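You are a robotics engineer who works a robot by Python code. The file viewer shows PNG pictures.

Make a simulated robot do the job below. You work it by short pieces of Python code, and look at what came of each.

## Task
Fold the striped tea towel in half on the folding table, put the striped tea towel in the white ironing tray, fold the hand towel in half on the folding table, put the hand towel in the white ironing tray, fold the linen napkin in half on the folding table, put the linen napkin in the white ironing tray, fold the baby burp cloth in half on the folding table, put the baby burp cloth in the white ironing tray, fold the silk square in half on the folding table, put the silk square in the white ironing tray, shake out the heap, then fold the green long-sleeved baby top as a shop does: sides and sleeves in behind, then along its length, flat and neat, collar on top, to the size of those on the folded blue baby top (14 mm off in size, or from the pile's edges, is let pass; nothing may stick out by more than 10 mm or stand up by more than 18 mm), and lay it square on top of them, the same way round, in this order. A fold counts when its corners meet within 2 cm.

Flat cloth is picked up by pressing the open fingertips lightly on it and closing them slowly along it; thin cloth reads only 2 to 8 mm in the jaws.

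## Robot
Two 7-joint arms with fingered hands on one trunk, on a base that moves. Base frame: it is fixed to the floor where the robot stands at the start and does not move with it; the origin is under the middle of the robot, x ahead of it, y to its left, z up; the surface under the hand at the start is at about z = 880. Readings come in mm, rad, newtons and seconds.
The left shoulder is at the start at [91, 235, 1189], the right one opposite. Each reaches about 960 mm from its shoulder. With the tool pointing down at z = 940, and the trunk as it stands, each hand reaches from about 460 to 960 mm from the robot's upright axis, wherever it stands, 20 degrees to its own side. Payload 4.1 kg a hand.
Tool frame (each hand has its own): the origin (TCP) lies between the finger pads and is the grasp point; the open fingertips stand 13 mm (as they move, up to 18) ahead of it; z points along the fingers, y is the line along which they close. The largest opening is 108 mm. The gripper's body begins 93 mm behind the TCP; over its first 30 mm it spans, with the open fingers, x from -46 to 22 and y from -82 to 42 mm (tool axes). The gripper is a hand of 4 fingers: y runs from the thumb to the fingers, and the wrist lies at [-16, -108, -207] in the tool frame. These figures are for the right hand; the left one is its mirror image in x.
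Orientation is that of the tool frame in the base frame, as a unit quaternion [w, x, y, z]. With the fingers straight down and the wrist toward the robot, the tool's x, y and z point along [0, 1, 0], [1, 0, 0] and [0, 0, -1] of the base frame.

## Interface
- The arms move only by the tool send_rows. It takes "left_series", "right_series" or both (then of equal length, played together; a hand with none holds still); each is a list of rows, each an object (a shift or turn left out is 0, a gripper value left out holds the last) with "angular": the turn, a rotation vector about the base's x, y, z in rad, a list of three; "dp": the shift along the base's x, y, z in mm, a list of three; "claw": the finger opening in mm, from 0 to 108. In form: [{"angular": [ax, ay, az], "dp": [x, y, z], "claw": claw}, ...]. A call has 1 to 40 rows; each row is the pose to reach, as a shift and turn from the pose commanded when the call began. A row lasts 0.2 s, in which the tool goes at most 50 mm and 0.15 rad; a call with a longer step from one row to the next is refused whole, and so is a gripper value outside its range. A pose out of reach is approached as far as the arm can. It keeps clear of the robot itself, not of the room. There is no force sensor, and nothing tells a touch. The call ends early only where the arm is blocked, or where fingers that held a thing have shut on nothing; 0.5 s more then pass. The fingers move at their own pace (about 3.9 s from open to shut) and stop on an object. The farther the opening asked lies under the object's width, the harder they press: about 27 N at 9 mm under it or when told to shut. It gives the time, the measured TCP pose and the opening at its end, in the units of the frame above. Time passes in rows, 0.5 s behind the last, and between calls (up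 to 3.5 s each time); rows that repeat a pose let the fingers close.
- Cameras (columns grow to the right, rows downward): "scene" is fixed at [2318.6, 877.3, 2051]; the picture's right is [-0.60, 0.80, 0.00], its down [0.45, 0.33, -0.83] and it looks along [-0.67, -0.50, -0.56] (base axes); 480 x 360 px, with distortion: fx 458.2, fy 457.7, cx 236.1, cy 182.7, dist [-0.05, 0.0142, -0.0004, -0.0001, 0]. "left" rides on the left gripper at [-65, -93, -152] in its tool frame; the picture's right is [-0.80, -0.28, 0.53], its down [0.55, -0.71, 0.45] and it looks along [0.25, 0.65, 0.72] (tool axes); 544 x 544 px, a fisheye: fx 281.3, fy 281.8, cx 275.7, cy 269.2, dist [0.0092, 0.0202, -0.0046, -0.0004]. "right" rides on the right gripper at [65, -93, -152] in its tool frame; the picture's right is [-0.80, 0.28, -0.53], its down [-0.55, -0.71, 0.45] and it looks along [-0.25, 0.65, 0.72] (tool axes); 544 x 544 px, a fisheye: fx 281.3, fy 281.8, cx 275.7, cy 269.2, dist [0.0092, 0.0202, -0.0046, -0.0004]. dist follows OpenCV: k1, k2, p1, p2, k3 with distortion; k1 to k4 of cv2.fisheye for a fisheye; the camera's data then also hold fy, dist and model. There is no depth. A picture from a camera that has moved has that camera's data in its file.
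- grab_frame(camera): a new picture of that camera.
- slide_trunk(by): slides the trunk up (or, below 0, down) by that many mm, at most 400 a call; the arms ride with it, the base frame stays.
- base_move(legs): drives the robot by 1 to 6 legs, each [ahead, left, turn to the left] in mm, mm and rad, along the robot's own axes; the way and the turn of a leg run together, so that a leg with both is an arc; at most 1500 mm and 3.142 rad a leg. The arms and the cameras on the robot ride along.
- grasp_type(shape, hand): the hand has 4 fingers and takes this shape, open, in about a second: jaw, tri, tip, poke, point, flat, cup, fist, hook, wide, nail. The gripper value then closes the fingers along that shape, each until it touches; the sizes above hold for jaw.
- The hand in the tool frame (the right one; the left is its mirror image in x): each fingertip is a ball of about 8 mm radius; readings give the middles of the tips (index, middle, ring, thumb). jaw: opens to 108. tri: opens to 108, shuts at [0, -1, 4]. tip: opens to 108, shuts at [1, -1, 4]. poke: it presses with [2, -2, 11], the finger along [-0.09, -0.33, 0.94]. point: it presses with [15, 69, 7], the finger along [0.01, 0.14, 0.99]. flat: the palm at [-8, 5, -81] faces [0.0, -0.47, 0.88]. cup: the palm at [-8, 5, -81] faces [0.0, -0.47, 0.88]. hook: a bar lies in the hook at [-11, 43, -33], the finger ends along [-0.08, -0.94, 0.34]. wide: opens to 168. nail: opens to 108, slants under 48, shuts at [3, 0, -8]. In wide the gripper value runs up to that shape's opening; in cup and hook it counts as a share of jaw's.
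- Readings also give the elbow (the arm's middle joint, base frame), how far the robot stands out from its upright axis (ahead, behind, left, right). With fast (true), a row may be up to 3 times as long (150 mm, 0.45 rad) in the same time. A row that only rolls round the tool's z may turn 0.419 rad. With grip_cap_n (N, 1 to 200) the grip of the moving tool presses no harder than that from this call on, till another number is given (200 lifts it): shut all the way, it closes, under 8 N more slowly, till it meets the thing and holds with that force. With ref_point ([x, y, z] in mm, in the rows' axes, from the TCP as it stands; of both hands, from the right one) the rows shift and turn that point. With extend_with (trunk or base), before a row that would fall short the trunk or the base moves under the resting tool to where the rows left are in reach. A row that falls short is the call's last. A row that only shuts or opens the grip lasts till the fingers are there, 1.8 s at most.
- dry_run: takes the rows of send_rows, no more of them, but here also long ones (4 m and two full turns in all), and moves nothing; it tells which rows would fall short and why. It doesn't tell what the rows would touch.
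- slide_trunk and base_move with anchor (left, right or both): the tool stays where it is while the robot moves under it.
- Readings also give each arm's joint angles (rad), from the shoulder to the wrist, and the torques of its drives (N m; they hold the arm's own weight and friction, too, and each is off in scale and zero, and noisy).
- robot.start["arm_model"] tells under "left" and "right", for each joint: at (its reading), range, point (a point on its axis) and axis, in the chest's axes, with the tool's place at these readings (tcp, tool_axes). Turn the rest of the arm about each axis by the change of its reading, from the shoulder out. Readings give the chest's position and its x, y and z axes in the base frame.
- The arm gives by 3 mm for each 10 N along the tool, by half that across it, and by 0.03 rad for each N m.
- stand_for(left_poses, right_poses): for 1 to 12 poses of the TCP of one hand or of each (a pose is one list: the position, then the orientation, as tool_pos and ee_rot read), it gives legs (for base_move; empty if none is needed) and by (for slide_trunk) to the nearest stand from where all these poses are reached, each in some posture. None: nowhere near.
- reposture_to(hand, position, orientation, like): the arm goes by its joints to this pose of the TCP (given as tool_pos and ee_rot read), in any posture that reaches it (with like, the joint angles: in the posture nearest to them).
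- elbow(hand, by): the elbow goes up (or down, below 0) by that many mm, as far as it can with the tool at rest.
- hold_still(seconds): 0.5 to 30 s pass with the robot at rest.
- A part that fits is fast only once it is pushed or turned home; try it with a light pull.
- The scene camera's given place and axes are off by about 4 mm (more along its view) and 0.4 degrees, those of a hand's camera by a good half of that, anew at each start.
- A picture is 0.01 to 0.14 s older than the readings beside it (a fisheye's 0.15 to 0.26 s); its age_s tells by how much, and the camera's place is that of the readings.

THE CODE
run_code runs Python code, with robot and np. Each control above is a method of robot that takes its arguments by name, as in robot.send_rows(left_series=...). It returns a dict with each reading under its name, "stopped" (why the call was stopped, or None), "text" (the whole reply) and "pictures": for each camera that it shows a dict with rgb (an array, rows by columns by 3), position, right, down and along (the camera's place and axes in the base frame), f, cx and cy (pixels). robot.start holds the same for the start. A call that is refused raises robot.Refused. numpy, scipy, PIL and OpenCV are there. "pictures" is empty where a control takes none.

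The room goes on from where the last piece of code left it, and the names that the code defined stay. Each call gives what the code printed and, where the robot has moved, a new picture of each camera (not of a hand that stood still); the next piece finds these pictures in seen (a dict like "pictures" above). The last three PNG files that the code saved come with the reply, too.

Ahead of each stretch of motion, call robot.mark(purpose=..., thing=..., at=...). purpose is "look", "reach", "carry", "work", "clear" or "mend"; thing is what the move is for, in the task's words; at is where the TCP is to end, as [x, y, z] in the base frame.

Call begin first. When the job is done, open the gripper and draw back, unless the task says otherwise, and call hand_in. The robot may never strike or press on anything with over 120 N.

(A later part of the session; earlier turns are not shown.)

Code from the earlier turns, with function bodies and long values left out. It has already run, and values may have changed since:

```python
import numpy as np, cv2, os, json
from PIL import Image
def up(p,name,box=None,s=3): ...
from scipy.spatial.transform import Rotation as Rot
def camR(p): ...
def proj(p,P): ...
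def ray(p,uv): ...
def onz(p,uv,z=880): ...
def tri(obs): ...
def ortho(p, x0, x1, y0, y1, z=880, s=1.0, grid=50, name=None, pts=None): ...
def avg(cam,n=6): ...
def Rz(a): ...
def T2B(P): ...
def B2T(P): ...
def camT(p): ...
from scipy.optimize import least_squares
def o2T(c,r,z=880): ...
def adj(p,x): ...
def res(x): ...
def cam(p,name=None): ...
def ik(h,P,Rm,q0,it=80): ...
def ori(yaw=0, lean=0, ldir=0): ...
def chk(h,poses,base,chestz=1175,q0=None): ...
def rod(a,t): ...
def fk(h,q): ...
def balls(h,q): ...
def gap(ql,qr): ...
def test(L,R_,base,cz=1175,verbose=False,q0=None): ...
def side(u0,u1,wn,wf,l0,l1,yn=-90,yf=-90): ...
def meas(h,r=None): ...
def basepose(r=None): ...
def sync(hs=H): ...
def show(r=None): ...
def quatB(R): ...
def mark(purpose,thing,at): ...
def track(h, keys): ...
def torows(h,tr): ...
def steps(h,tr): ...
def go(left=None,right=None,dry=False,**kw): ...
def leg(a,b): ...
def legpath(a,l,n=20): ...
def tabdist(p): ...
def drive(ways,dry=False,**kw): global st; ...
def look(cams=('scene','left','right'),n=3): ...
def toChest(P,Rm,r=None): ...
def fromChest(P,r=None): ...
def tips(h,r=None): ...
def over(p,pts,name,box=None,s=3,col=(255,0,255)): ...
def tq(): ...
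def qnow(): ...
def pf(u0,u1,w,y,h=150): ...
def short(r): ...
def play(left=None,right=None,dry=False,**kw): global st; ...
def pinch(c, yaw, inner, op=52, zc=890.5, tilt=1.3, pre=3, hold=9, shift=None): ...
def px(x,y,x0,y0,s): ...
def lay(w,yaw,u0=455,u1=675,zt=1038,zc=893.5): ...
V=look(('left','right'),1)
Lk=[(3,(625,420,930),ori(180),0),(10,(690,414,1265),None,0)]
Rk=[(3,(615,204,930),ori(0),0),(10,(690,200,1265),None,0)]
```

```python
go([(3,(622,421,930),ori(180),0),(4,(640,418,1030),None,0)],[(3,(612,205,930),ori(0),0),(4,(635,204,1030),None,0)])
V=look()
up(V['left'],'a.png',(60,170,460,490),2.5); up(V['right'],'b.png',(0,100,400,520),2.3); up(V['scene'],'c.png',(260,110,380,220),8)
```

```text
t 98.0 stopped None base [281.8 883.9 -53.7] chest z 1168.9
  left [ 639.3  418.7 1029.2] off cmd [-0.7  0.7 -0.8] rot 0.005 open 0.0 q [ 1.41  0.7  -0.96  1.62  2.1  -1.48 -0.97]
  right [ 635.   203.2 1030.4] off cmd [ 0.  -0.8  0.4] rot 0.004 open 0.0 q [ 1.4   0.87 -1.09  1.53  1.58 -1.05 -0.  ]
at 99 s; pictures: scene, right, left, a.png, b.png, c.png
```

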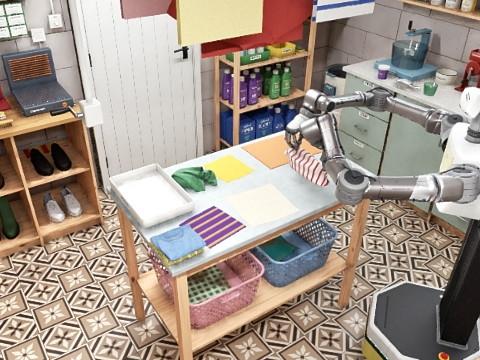

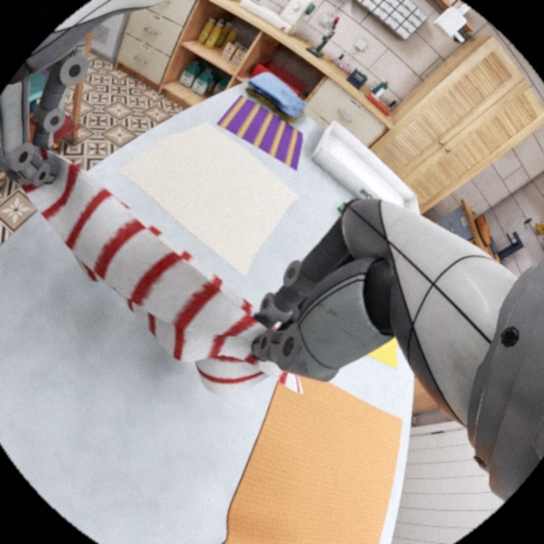

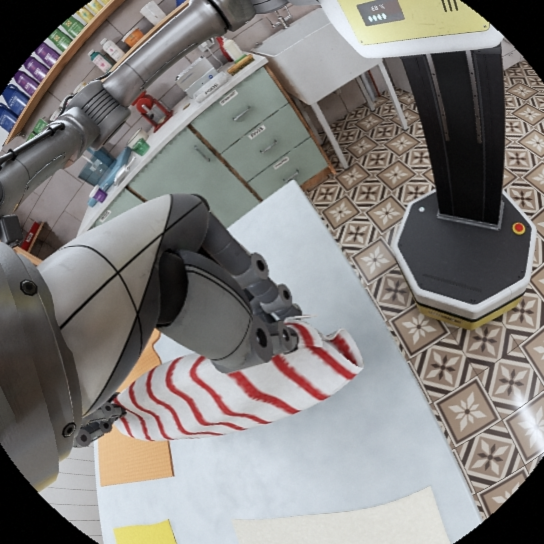

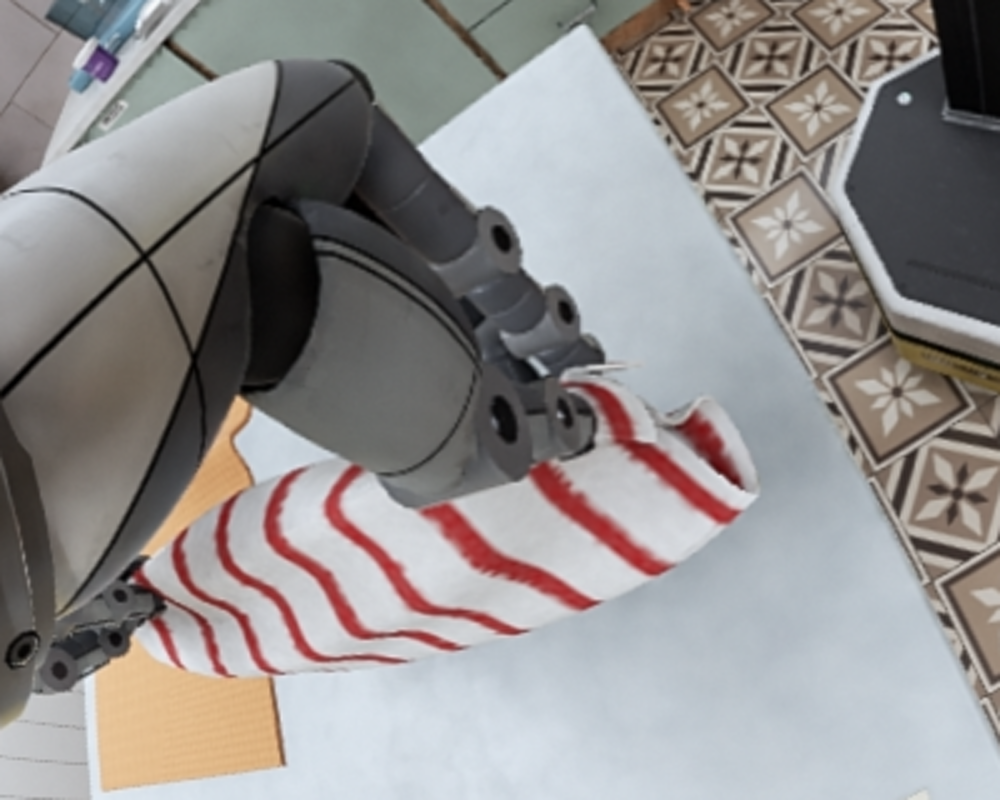

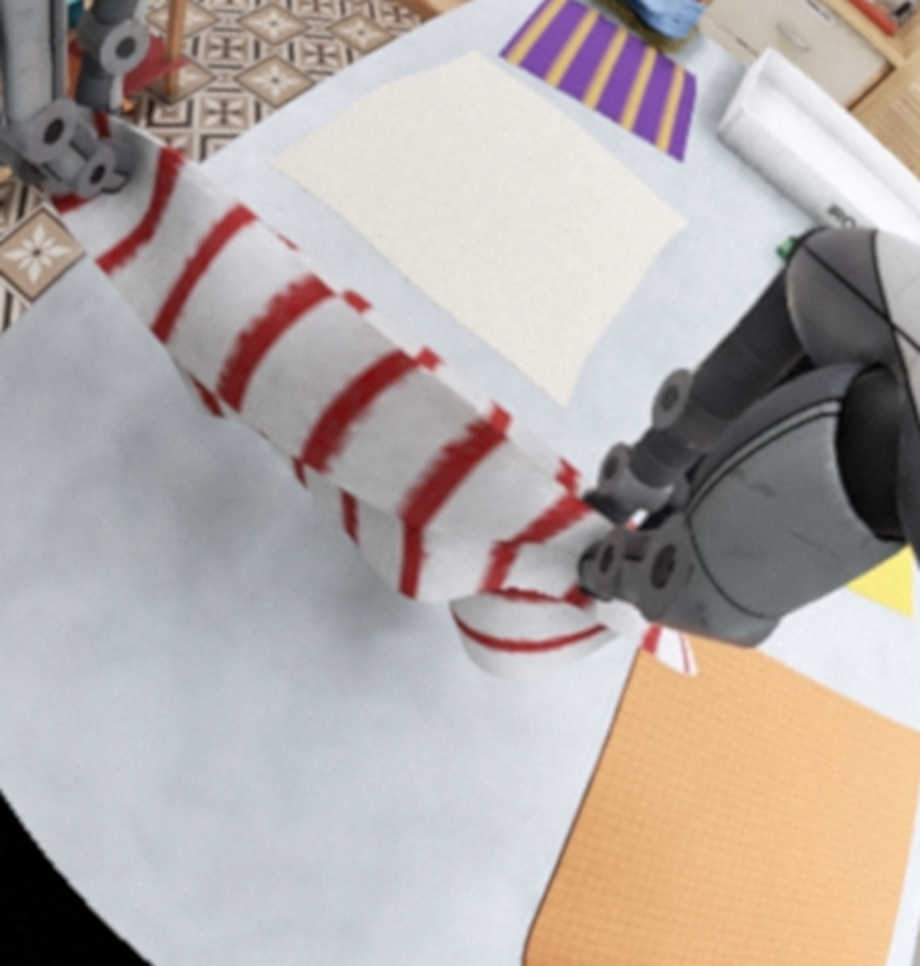

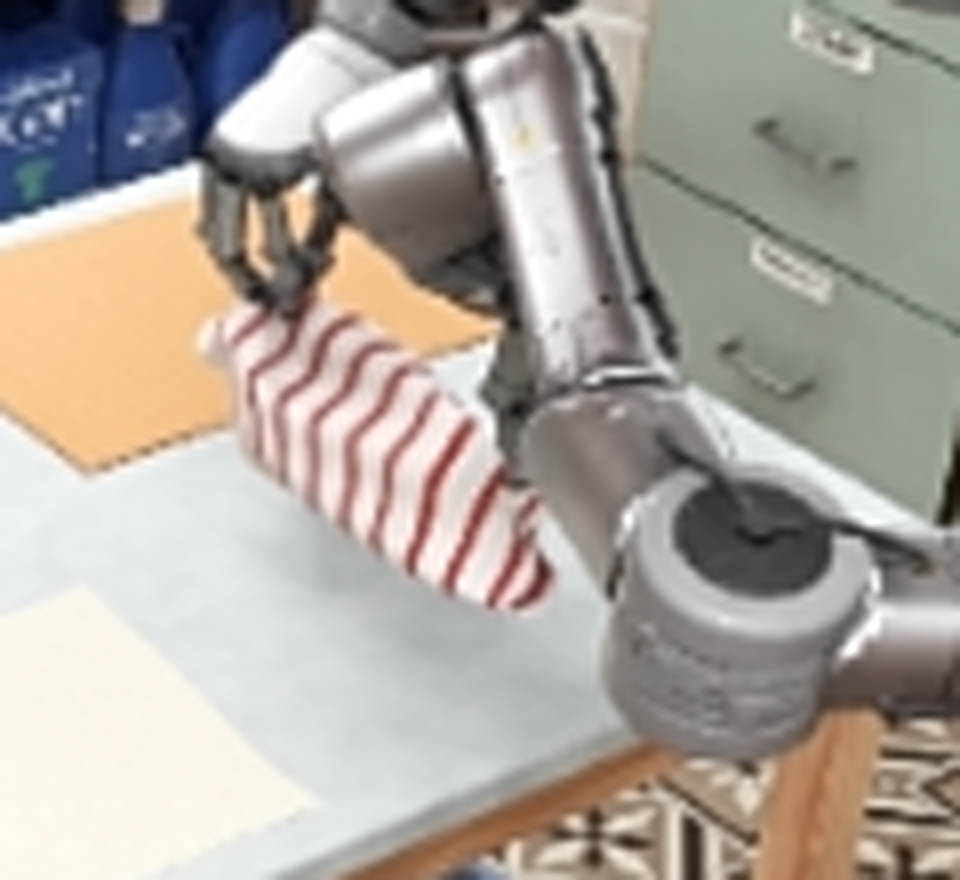

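```python
mark('mend','striped tea towel',(560,424,893))
def rel(w,yaw): return [(3,(622,w,990),None,0),(4,(575,w,945),None,0),(4,(580,w,905),None,0),(2,(584,w,894),ori(yaw,1,yaw+180),0),(9,(559,w,894),None,54),(1,None,None,54),(3,(555,w,945),ori(yaw),54)]
go(rel(421,180),rel(206,0)); tq()
V=look()
ortho(V['left'],380,760,100,480,z=884,s=2.3,grid=20,name='a.png')
ortho(V['right'],380,760,100,480,z=884,s=2.3,grid=20,name='b.png')
ortho(V['scene'],380,760,100,480,z=884,s=2.3,grid=20,name='c.png')
```

```text
t 105.8 stopped None base [281.8 883.9 -53.7] chest z 1168.5
  left [554.6 420.3 943.7] off cmd [-0.4 -0.7 -1.3] rot 0.005 open 54.3 q [ 1.32  0.59 -1.07  1.77  1.92 -1.28 -0.84]
  right [554.8 205.  944.7] off cmd [-0.2 -1.  -0.3] rot 0.008 open 54.0 q [ 1.19  1.03 -1.1   1.74  1.5  -0.93  0.  ]
torques [16.96, 4.15, 14.18, 0.79, -0.04, 0.4, 0.05] [17.19, 7.83, 12.65, 0.94, -1.05, 0.55, 0.07]
tips [[-8.3, 35.1, 4.0], [9.9, 35.0, 4.3], [28.0, 34.4, 1.7], [3.1, -35.4, 2.9]] [[8.6, 33.7, 4.5], [-10.2, 35.2, 4.8], [-27.7, 34.4, 1.3], [-3.5, -35.1, 2.8]]
at 106 s; pictures: scene, right, left, a.png, b.png, c.png
```

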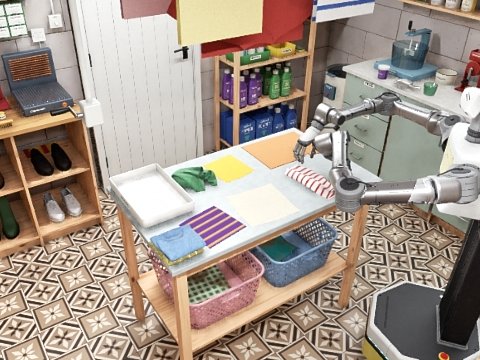

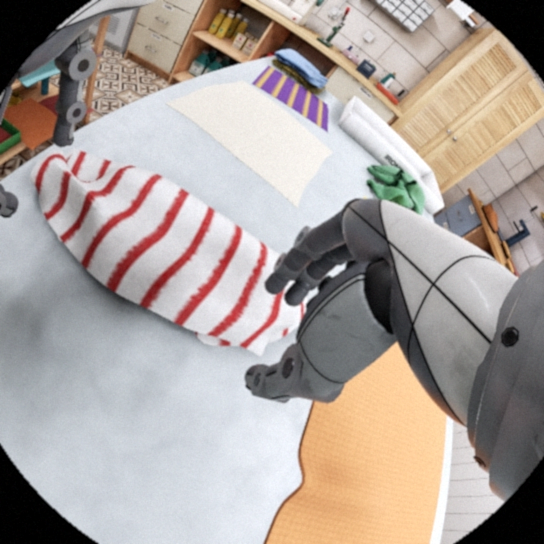

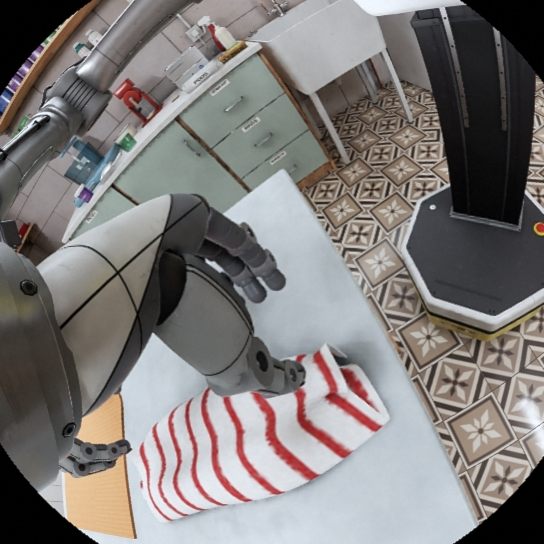

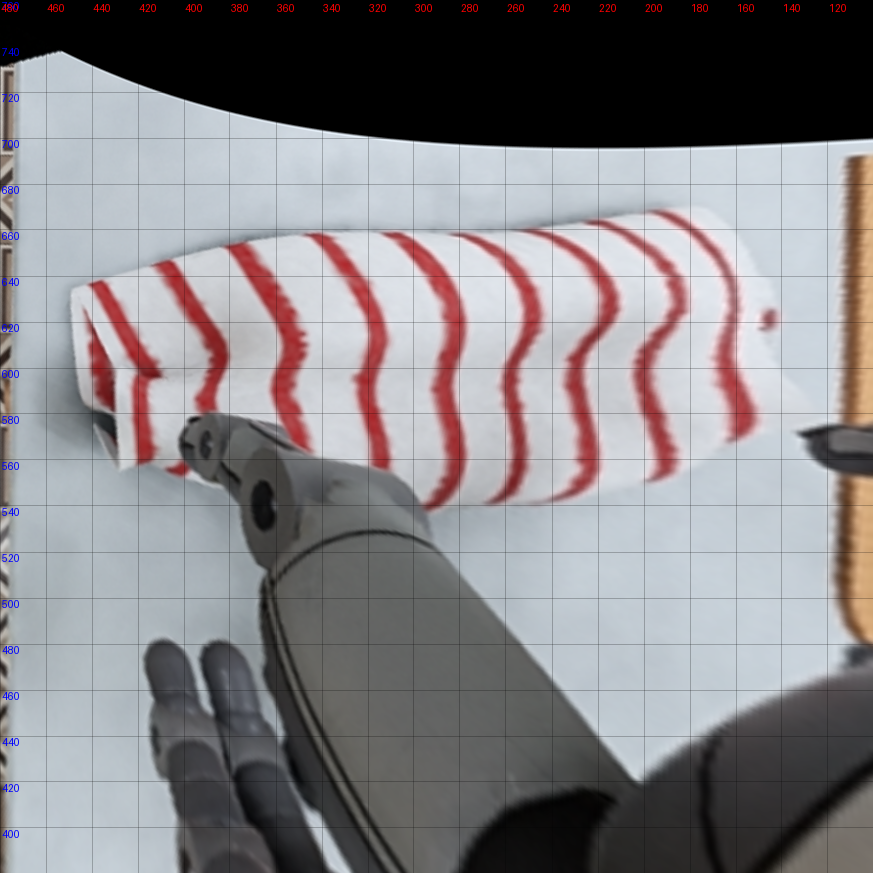

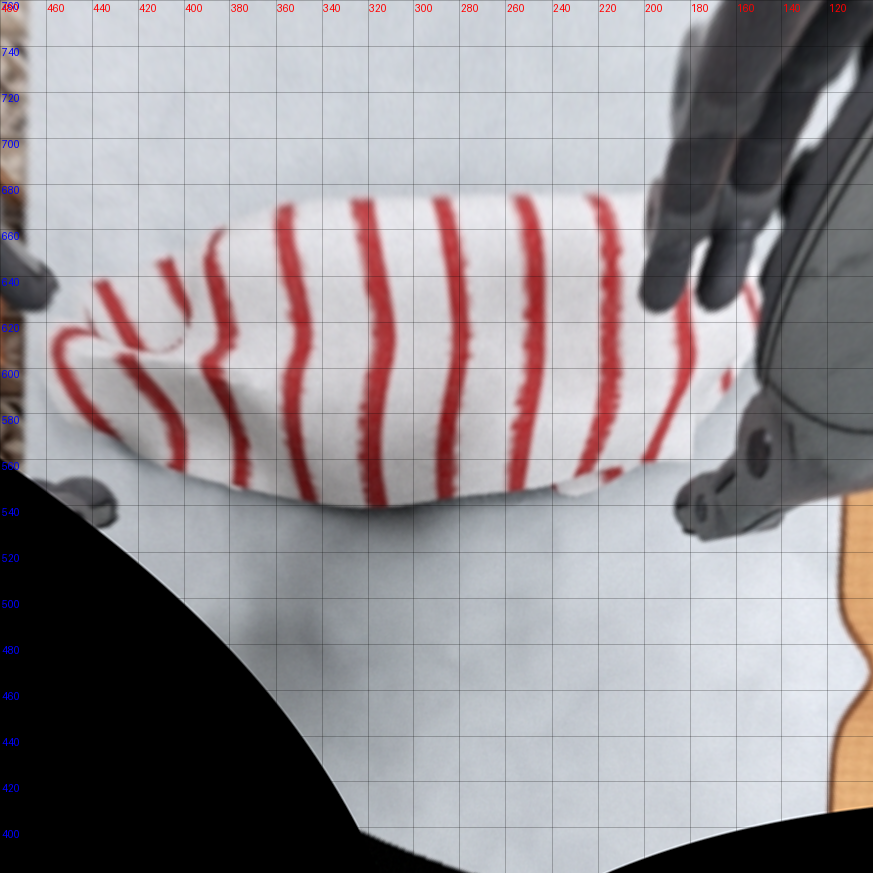

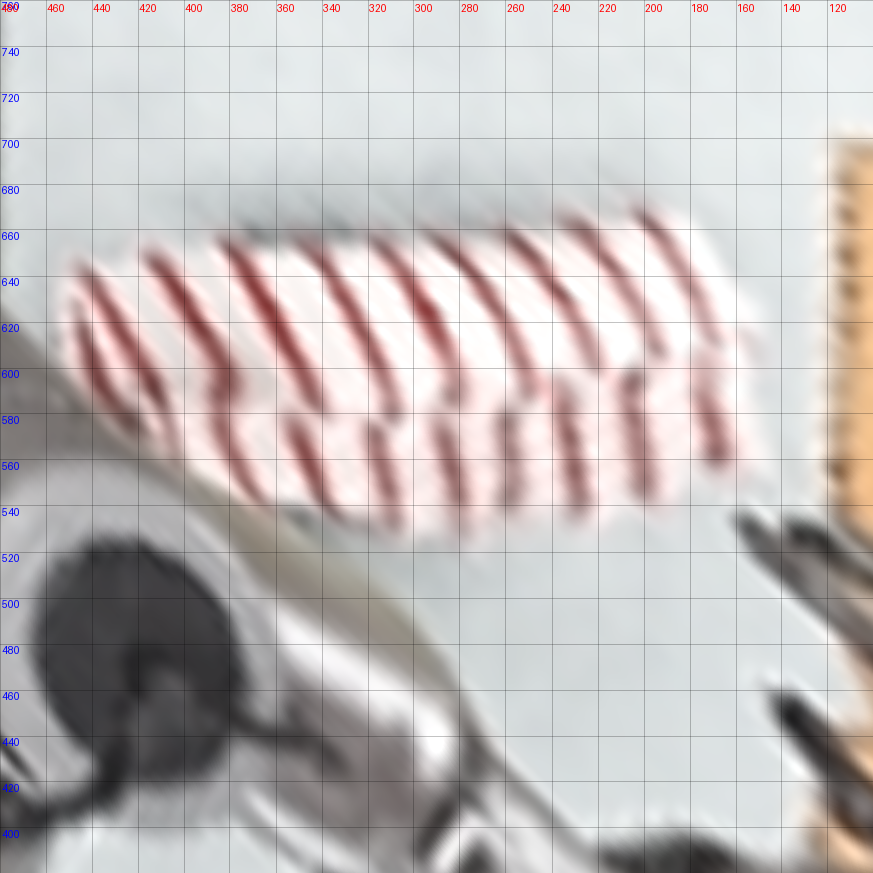

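```python
V=look(('left','right'),6)
def enh(p,name,box,s,lo=120,hi=250):
    x0,y0,x1,y1=box; im=p['rgb'][y0:y1,x0:x1].astype(np.float32)
    im=cv2.resize(im,None,fx=s,fy=s,interpolation=cv2.INTER_LANCZOS4)
    Image.fromarray(np.clip((im-lo)/(hi-lo)*255,0,255).astype(np.uint8)).save(name)
enh(V['right'],'a.png',(10,130,330,380),4,100,240); enh(V['left'],'b.png',(270,320,410,460),7,90,240); enh(V['left'],'c.png',(110,380,270,540),6,120,245)
```

```text
at 106 s; pictures: a.png, b.png, c.png
```

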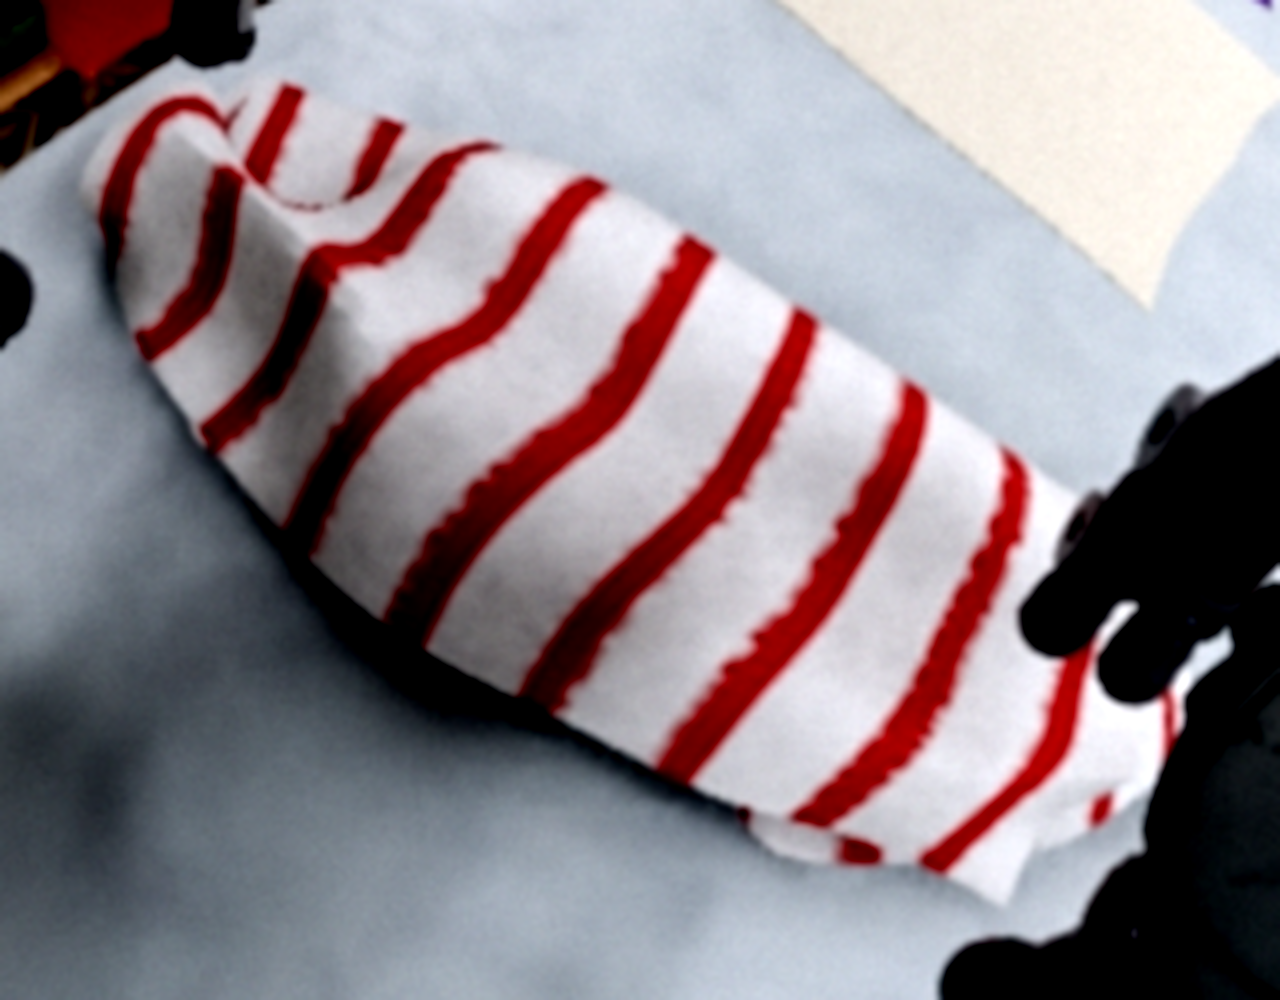

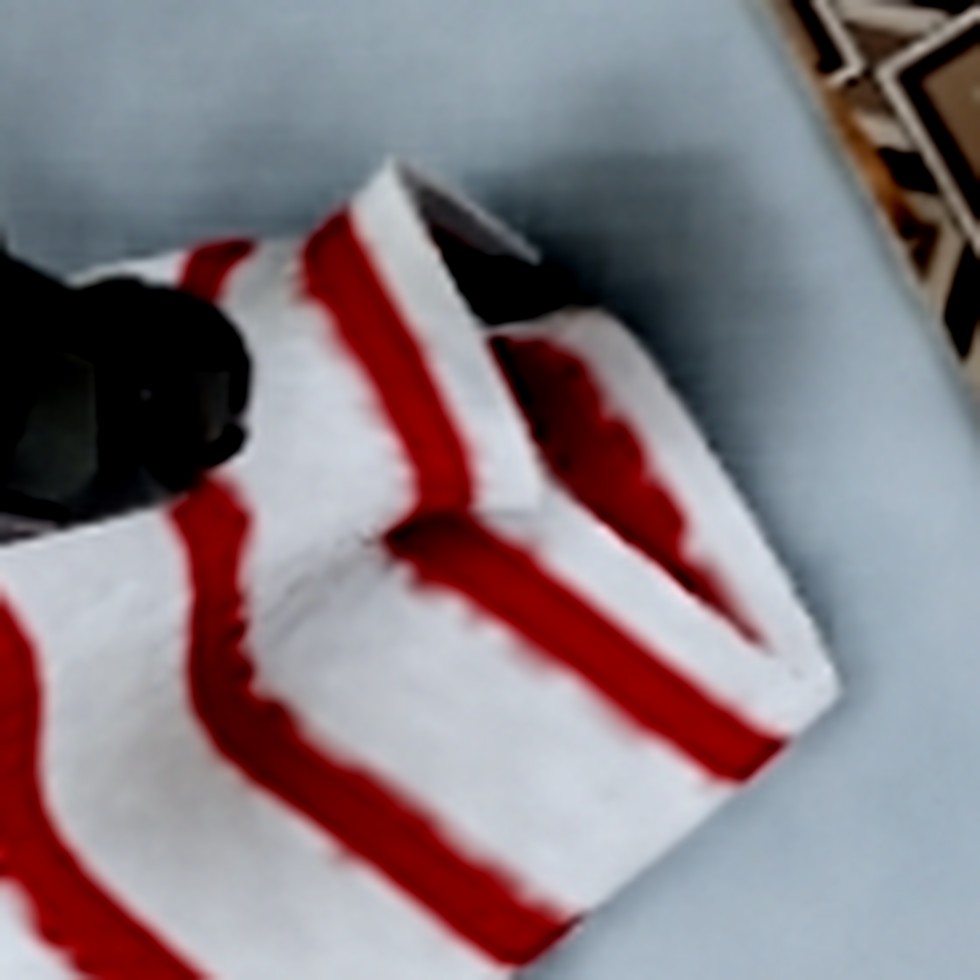

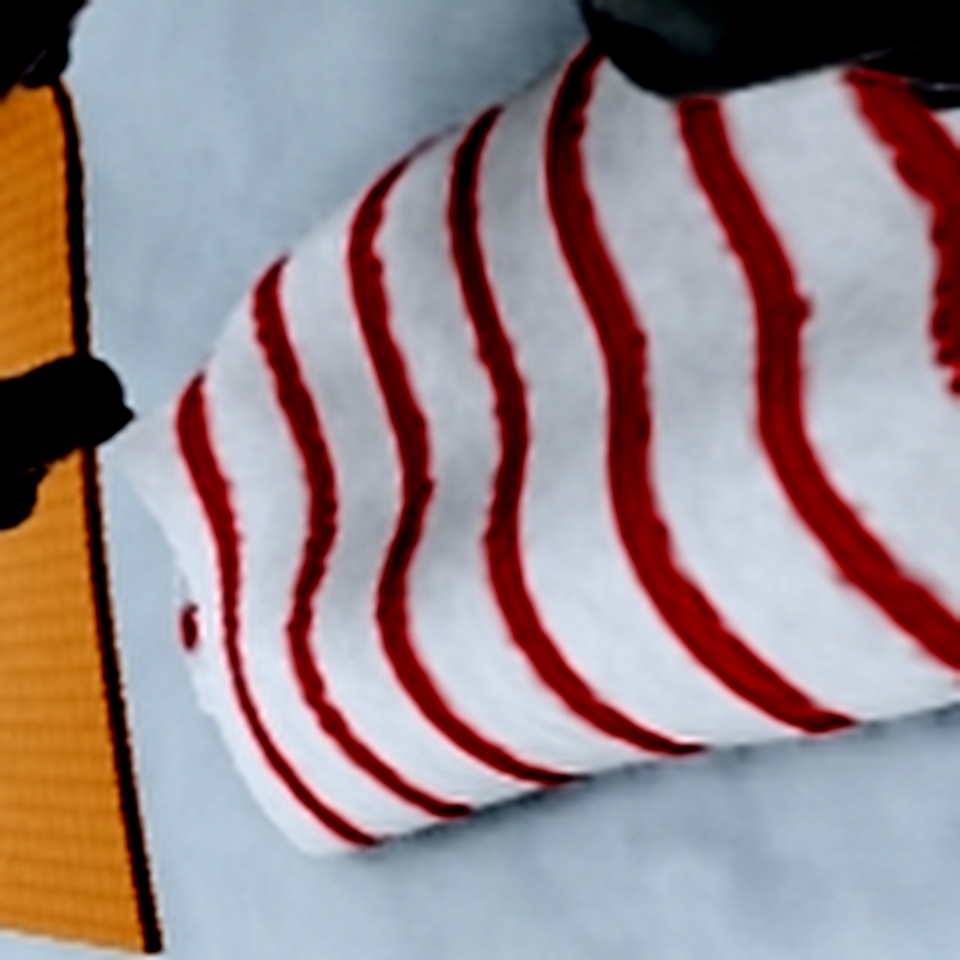

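```python
Lp=lambda x,y:(V['left'],px(x,y,270,320,7)); Rp=lambda x,y:(V['right'],px(x,y,10,130,4))
def epi(pa,uv,pb,zs=(885,895,905,915,925),o=(10,130,4)):
    for z in zs:
        P=onz(pa,uv,z); q=proj(pb,P); print('  z',z,P.round(),((q+.5-np.array(o[:2]))*o[2]).round())
for nm,p in(('apex edge',(392,160)),('stripe1 apex',(328,218)),('TL',(538,260)),('valley edge',(538,505)),('stripe1 valley',(440,512)),('stripe2 front',(220,250))):
    print(nm); epi(V['left'],Lp(*p)[1],V['right'])
```

```text
apex edge
  z 885 [556. 428. 885.] [ 70. 285.]
  z 895 [560. 431. 895.] [ 71. 237.]
  z 905 [565. 434. 905.] [ 74. 187.]
  z 915 [569. 437. 915.] [ 77. 135.]
  z 925 [573. 439. 925.] [82. 82.]
stripe1 apex
  z 885 [558. 418. 885.] [106. 302.]
  z 895 [562. 422. 895.] [106. 253.]
  z 905 [567. 425. 905.] [107. 202.]
  z 915 [571. 428. 915.] [109. 149.]
  z 925 [575. 431. 925.] [112.  95.]
TL
  z 885 [576. 439. 885.] [106. 210.]
  z 895 [579. 441. 895.] [107. 166.]
  z 905 [583. 444. 905.] [109. 121.]
  z 915 [586. 446. 915.] [113.  74.]
  z 925 [589. 448. 925.] [117.  27.]
valley edge
  z 885 [601. 428. 885.] [213. 174.]
  z 895 [603. 431. 895.] [212. 134.]
  z 905 [605. 433. 905.] [212.  91.]
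  z 915 [608. 436. 915.] [212.  48.]
  z 925 [610. 439. 925.] [213.   3.]
stripe1 valley
  z 885 [597. 417. 885.] [229. 206.]
  z 895 [599. 421. 895.] [227. 164.]
  z 905 [601. 424. 905.] [226. 119.]
  z 915 [604. 427. 915.] [225.  74.]
  z 925 [606. 430. 925.] [225.  27.]
stripe2 front
  z 885 [555. 404. 885.] [137. 346.]
  z 895 [559. 408. 895.] [135. 294.]
  z 905 [564. 412. 905.] [134. 240.]
  z 915 [568. 416. 915.] [134. 185.]
  z 925 [573. 420. 925.] [136. 128.]
at 106 s; pictures: none, as the robot has not moved
```

```python
mark('mend','striped tea towel',(582,429,903))
Lk=[(3,(580,429,930),ori(180),46),(3,(581,429,903),None,46),(1,None,None,0),(3,None,None,0),(3,(578,429,935),None,0),(5,(545,425,1030),None,0)]
Rk=[(8,(500,175,975),ori(0),54)]
go(Lk,Rk); tq()
V=look()
up(V['left'],'a.png',(60,200,460,540),2.5); up(V['right'],'b.png',(0,60,400,460),2.3); up(V['scene'],'c.png',(260,110,380,220),8)
```

```text
t 110.0 stopped None base [281.8 884.  -53.7] chest z 1165.8
  left [ 544.2  425.  1029.7] off cmd [-0.8  0.  -0.3] rot 0.005 open 0.0 q [ 1.45  0.62 -1.    1.78  2.04 -1.34 -0.76]
  right [499.1 174.8 975.2] off cmd [-0.9 -0.2  0.2] rot 0.007 open 54.0 q [ 1.19  1.16 -1.05  1.75  1.65 -0.97 -0.13]
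torques [16.81, 4.85, 14.32, -1.23, -0.18, 0.46, -0.06] [15.72, 7.8, 12.3, -0.12, -0.88, 0.59, 0.01]
tips [[-7.0, 3.7, 5.2], [10.7, 3.4, 5.9], [28.7, 3.2, 0.9], [0.0, -13.7, 3.3]] [[8.6, 33.7, 4.5], [-10.2, 35.2, 4.8], [-27.7, 34.4, 1.3], [-3.5, -35.1, 2.8]]
at 111 s; pictures: scene, right, left, a.png, b.png, c.png
```

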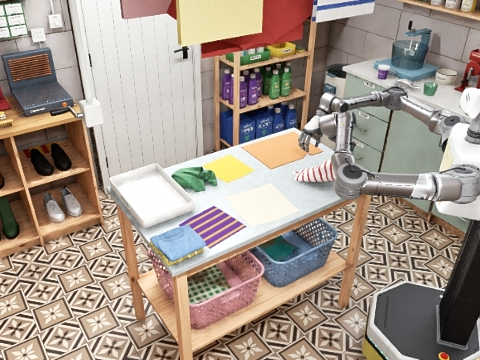

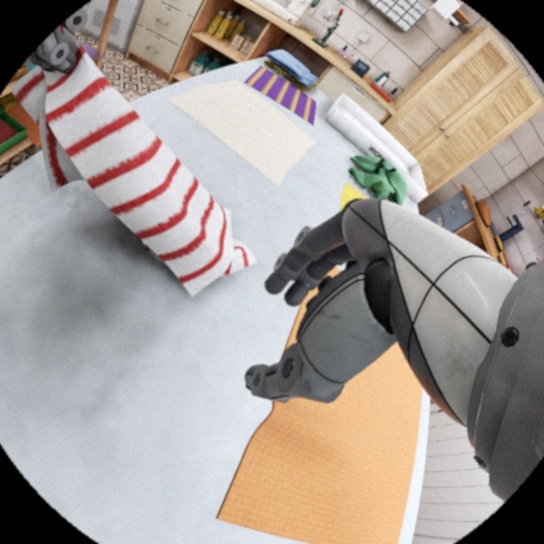

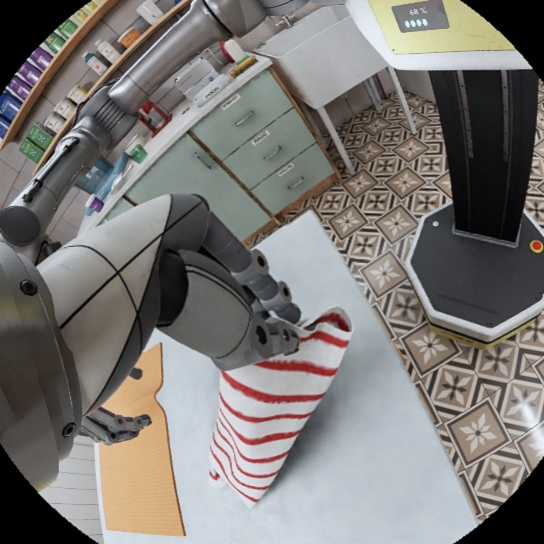

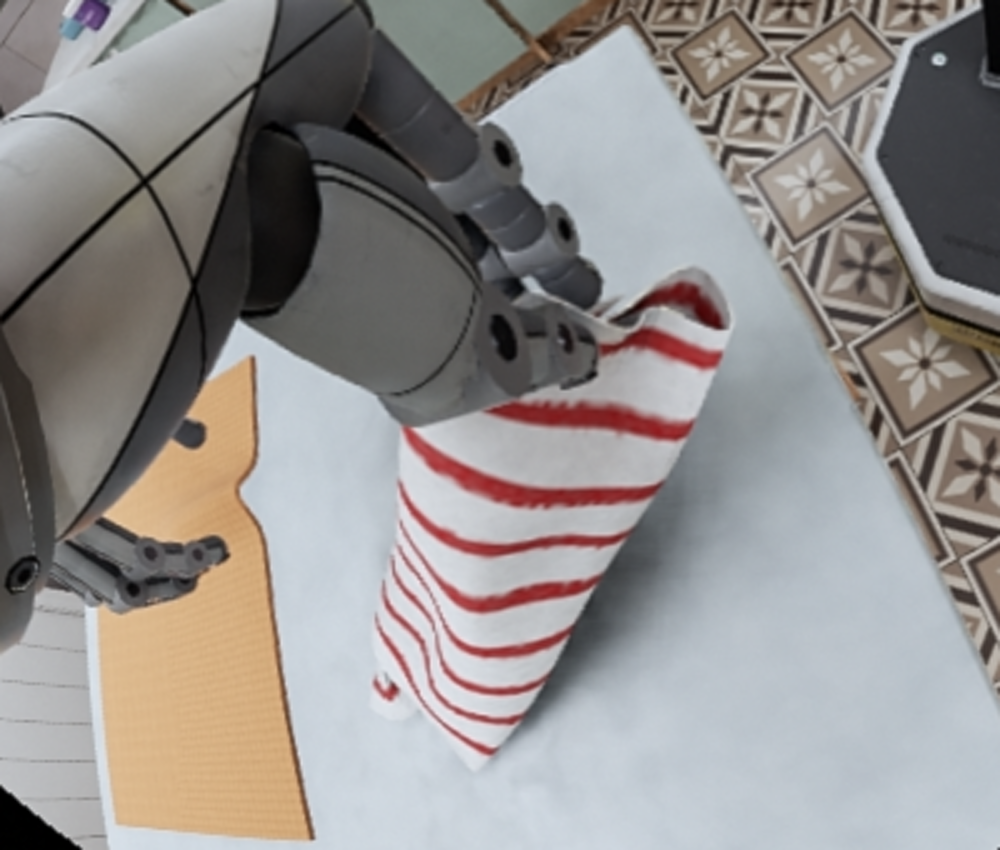

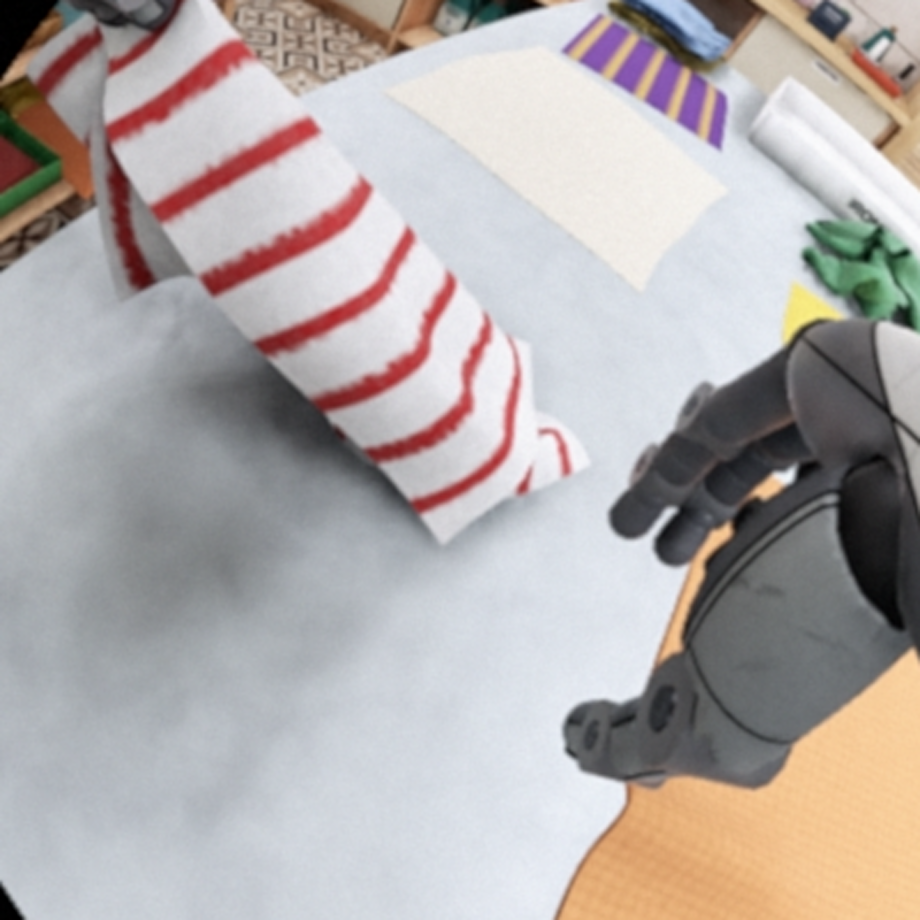

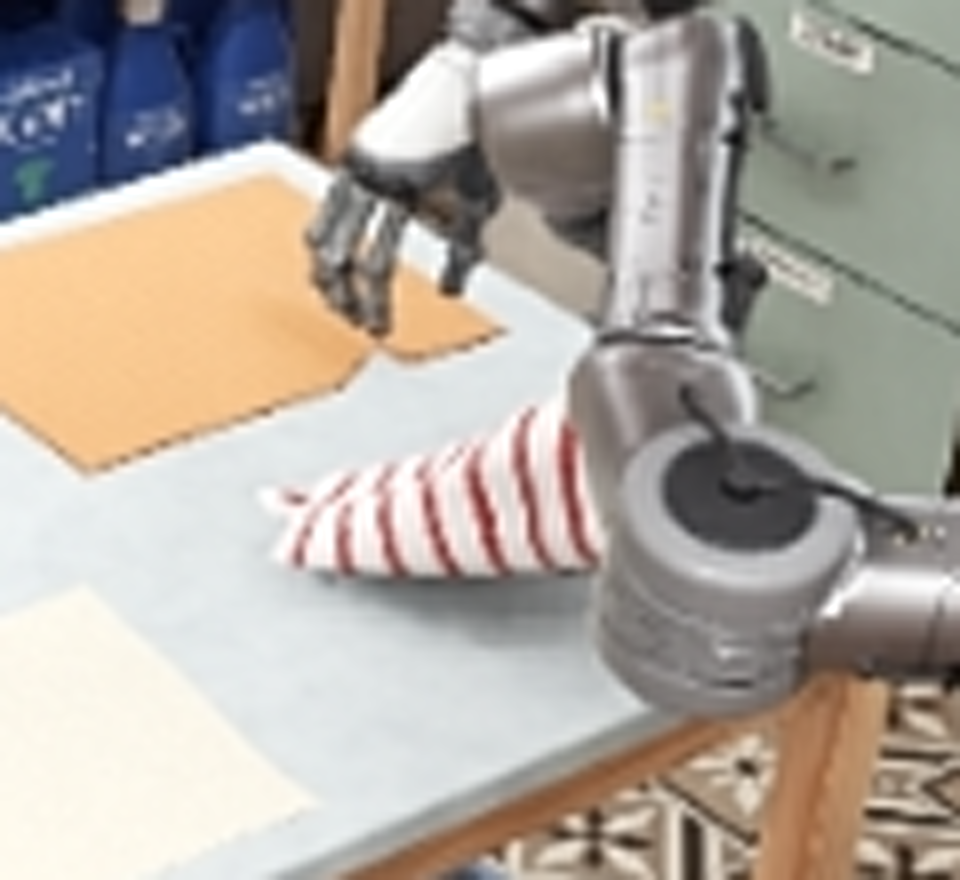

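```python
enh(V['left'],'a.png',(240,280,370,390),8,40,240); enh(V['right'],'b.png',(0,10,160,220),5,40,240)
```

```text
at 111 s; pictures: a.png, b.png
```

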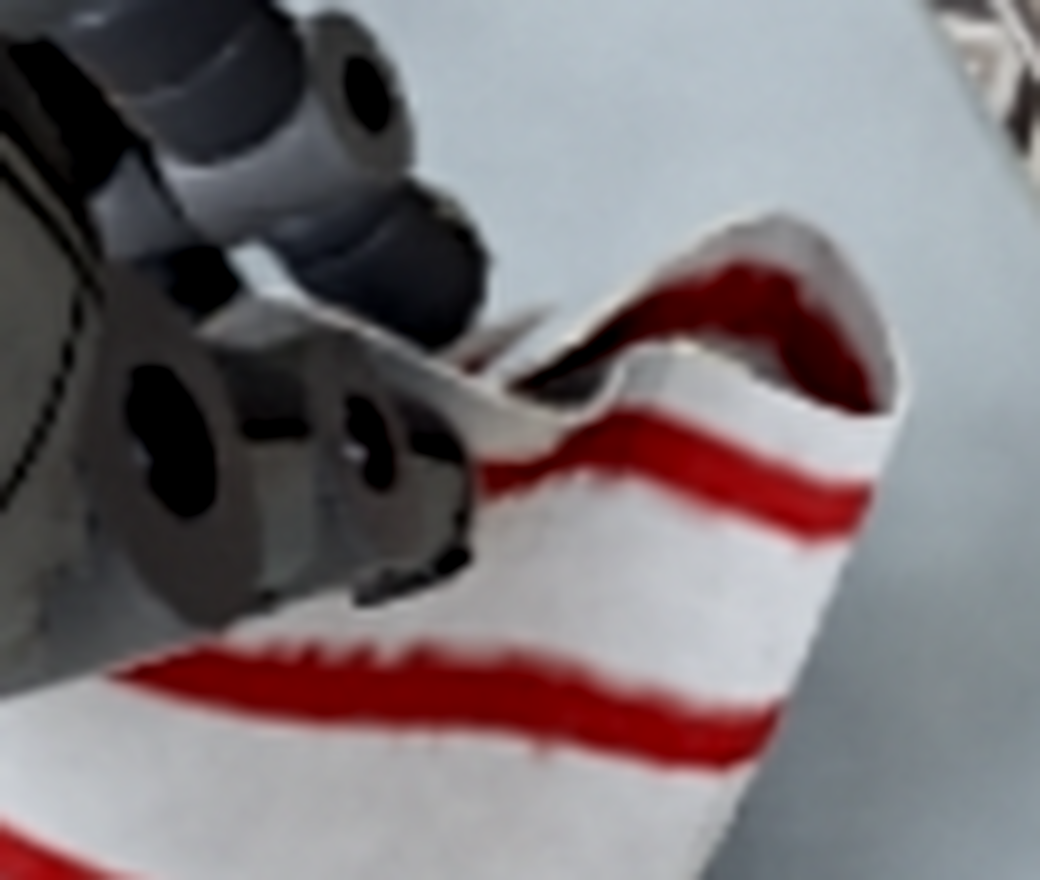

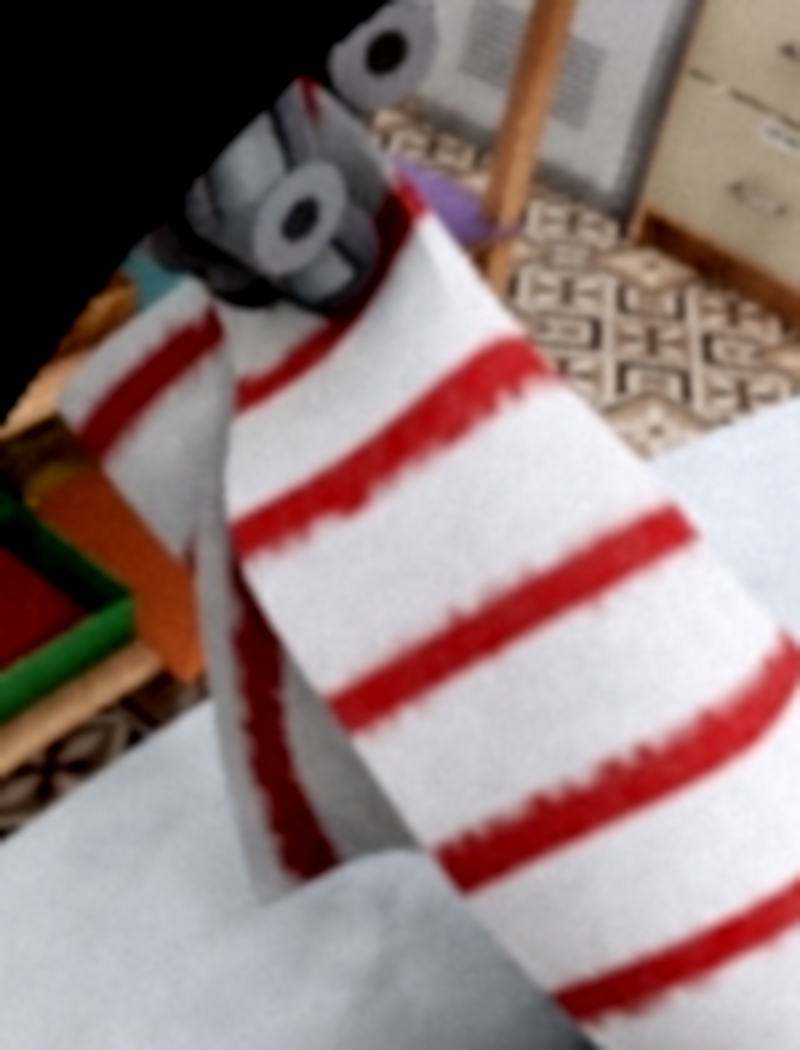

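```python
pr=V['right']; o=np.array(pr['position'])
uv=[px(x,y,0,60,2.3) for x,y in[(441,545),(418,510),(372,455),(318,405),(262,347),(207,285),(157,215),(112,135)]]
rs=ray(pr,uv); d=np.array([20,31,31,31,31,31,31.])
def resE(t):
    P=o+rs*t[:,None]
    return np.r_[np.linalg.norm(np.diff(P,axis=0),axis=1)-d,(P[0,2]-884)*0.5,0.15*(P[2:-1]*2-P[1:-2]-P[3:]).ravel(),0.3*(np.linalg.norm(P[-1]-np.array([538,420,1018]))-50)]
s=least_squares(resE,np.linspace(270,230,8)); PE=o+rs*s.x[:,None]; print(PE.round(),s.fun.round(1))
print('ridge/crest pts')
for z in(890,900,910,920,940): print(z,onz(pr,px(505,455,0,60,2.3),z).round(),onz(pr,px(468,410,0,60,2.3),z).round(),onz(pr,px(420,362,0,60,2.3),z).round())
over(V['left'],PE,'a.png',(130,280,400,540),3.5); over(V['scene'],PE,'b.png',(270,130,370,200),9)
```

```text
[[ 536.  225.  882.]
 [ 538.  241.  892.]
 [ 539.  268.  906.]
 [ 535.  294.  920.]
 [ 532.  321.  935.]
 [ 527.  345.  954.]
 [ 521.  364.  977.]
 [ 514.  378. 1003.]] [-0.8 -0.7 -0.9 -0.2 -0.4 -0.4 -0.4 -0.9  0.8  0.1 -0.1 -0.1 -0.  -0.2
  0.3  0.4 -0.5  0.1  0.7 -0.7  0.   0.6 -0.4  0. ]
ridge/crest pts
890 [589. 222. 890.] [598. 248. 890.] [606. 280. 890.]
900 [581. 222. 900.] [590. 247. 900.] [597. 278. 900.]
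910 [573. 223. 910.] [582. 247. 910.] [589. 276. 910.]
920 [566. 224. 920.] [574. 246. 920.] [581. 275. 920.]
940 [550. 225. 940.] [558. 246. 940.] [564. 271. 940.]
at 111 s; pictures: a.png, b.png
```

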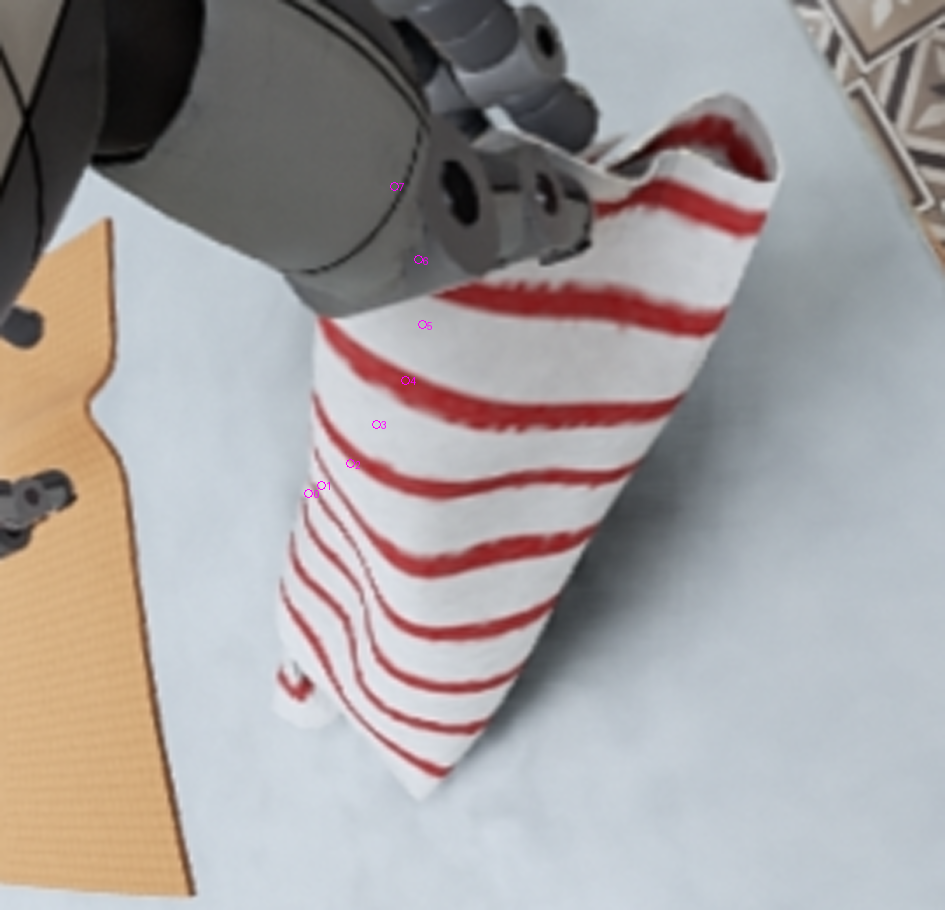

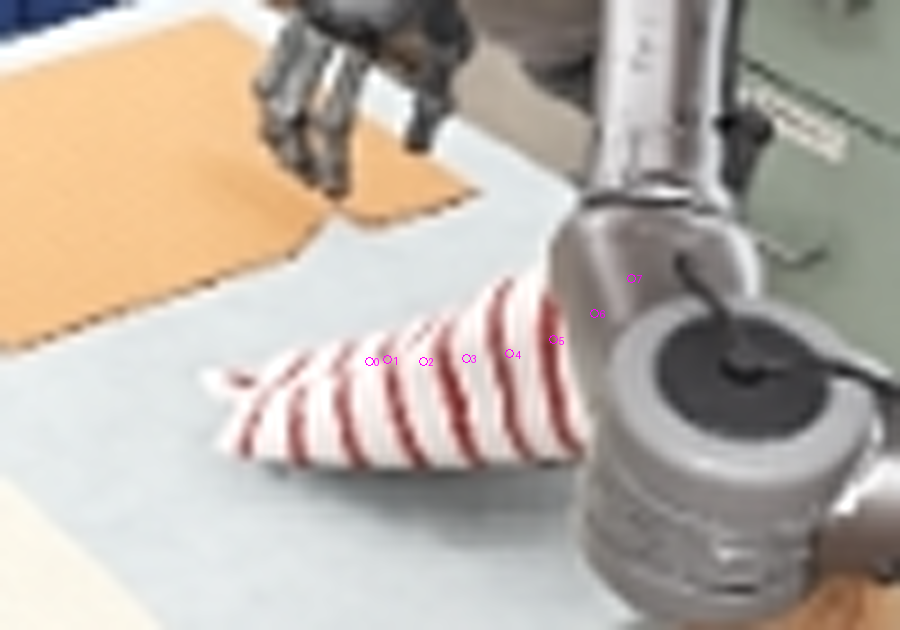

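```python
Rg=Rot.from_rotvec([np.radians(26),0,0]).as_matrix()@ori(-5,50,175)
G=np.array([553,276,918.])
mark('mend','striped tea towel',G)
Rk=[(8,G+[-38,2,4],Rg,44)]
r=go(None,Rk,dry=True)
if 'every row' in r['text']:
    go(None,Rk); print(tips('right').round())
    V=look(('right','left'))
    over(V['right'],list(PE)+[G],'a.png',(0,60,400,460),2.5); over(V['left'],list(PE)+list(tips('right')),'b.png',(100,260,400,540),3)
```

```text
steps {'right': (np.float64(14.6), np.float64(0.12))} rows 8
every row is in reach
right fingertips at the last pose, as now bent (base frame): [[599.0, 88.0, 946.0], [594.0, 72.0, 938.0], [584.0, 57.0, 932.0], [561.0, 117.0, 896.0]]
t 114.2 stopped None base [281.8 884.  -53.7] chest z 1167.7
  left [ 544.   425.  1029.5] off cmd [-1.  -0.  -0.5] rot 0.005 open 0.0 q [ 1.44  0.62 -1.    1.78  2.04 -1.34 -0.76]
  right [514.3 278.1 922.5] off cmd [-0.7  0.1  0.5] rot 0.005 open 44.1 q [ 0.43  1.1  -0.73  2.06  1.26 -0.05  0.27]
[[537. 274. 943.]
 [536. 259. 935.]
 [532. 241. 929.]
 [496. 288. 899.]]
at 114 s; pictures: scene, right, a.png, b.png
```

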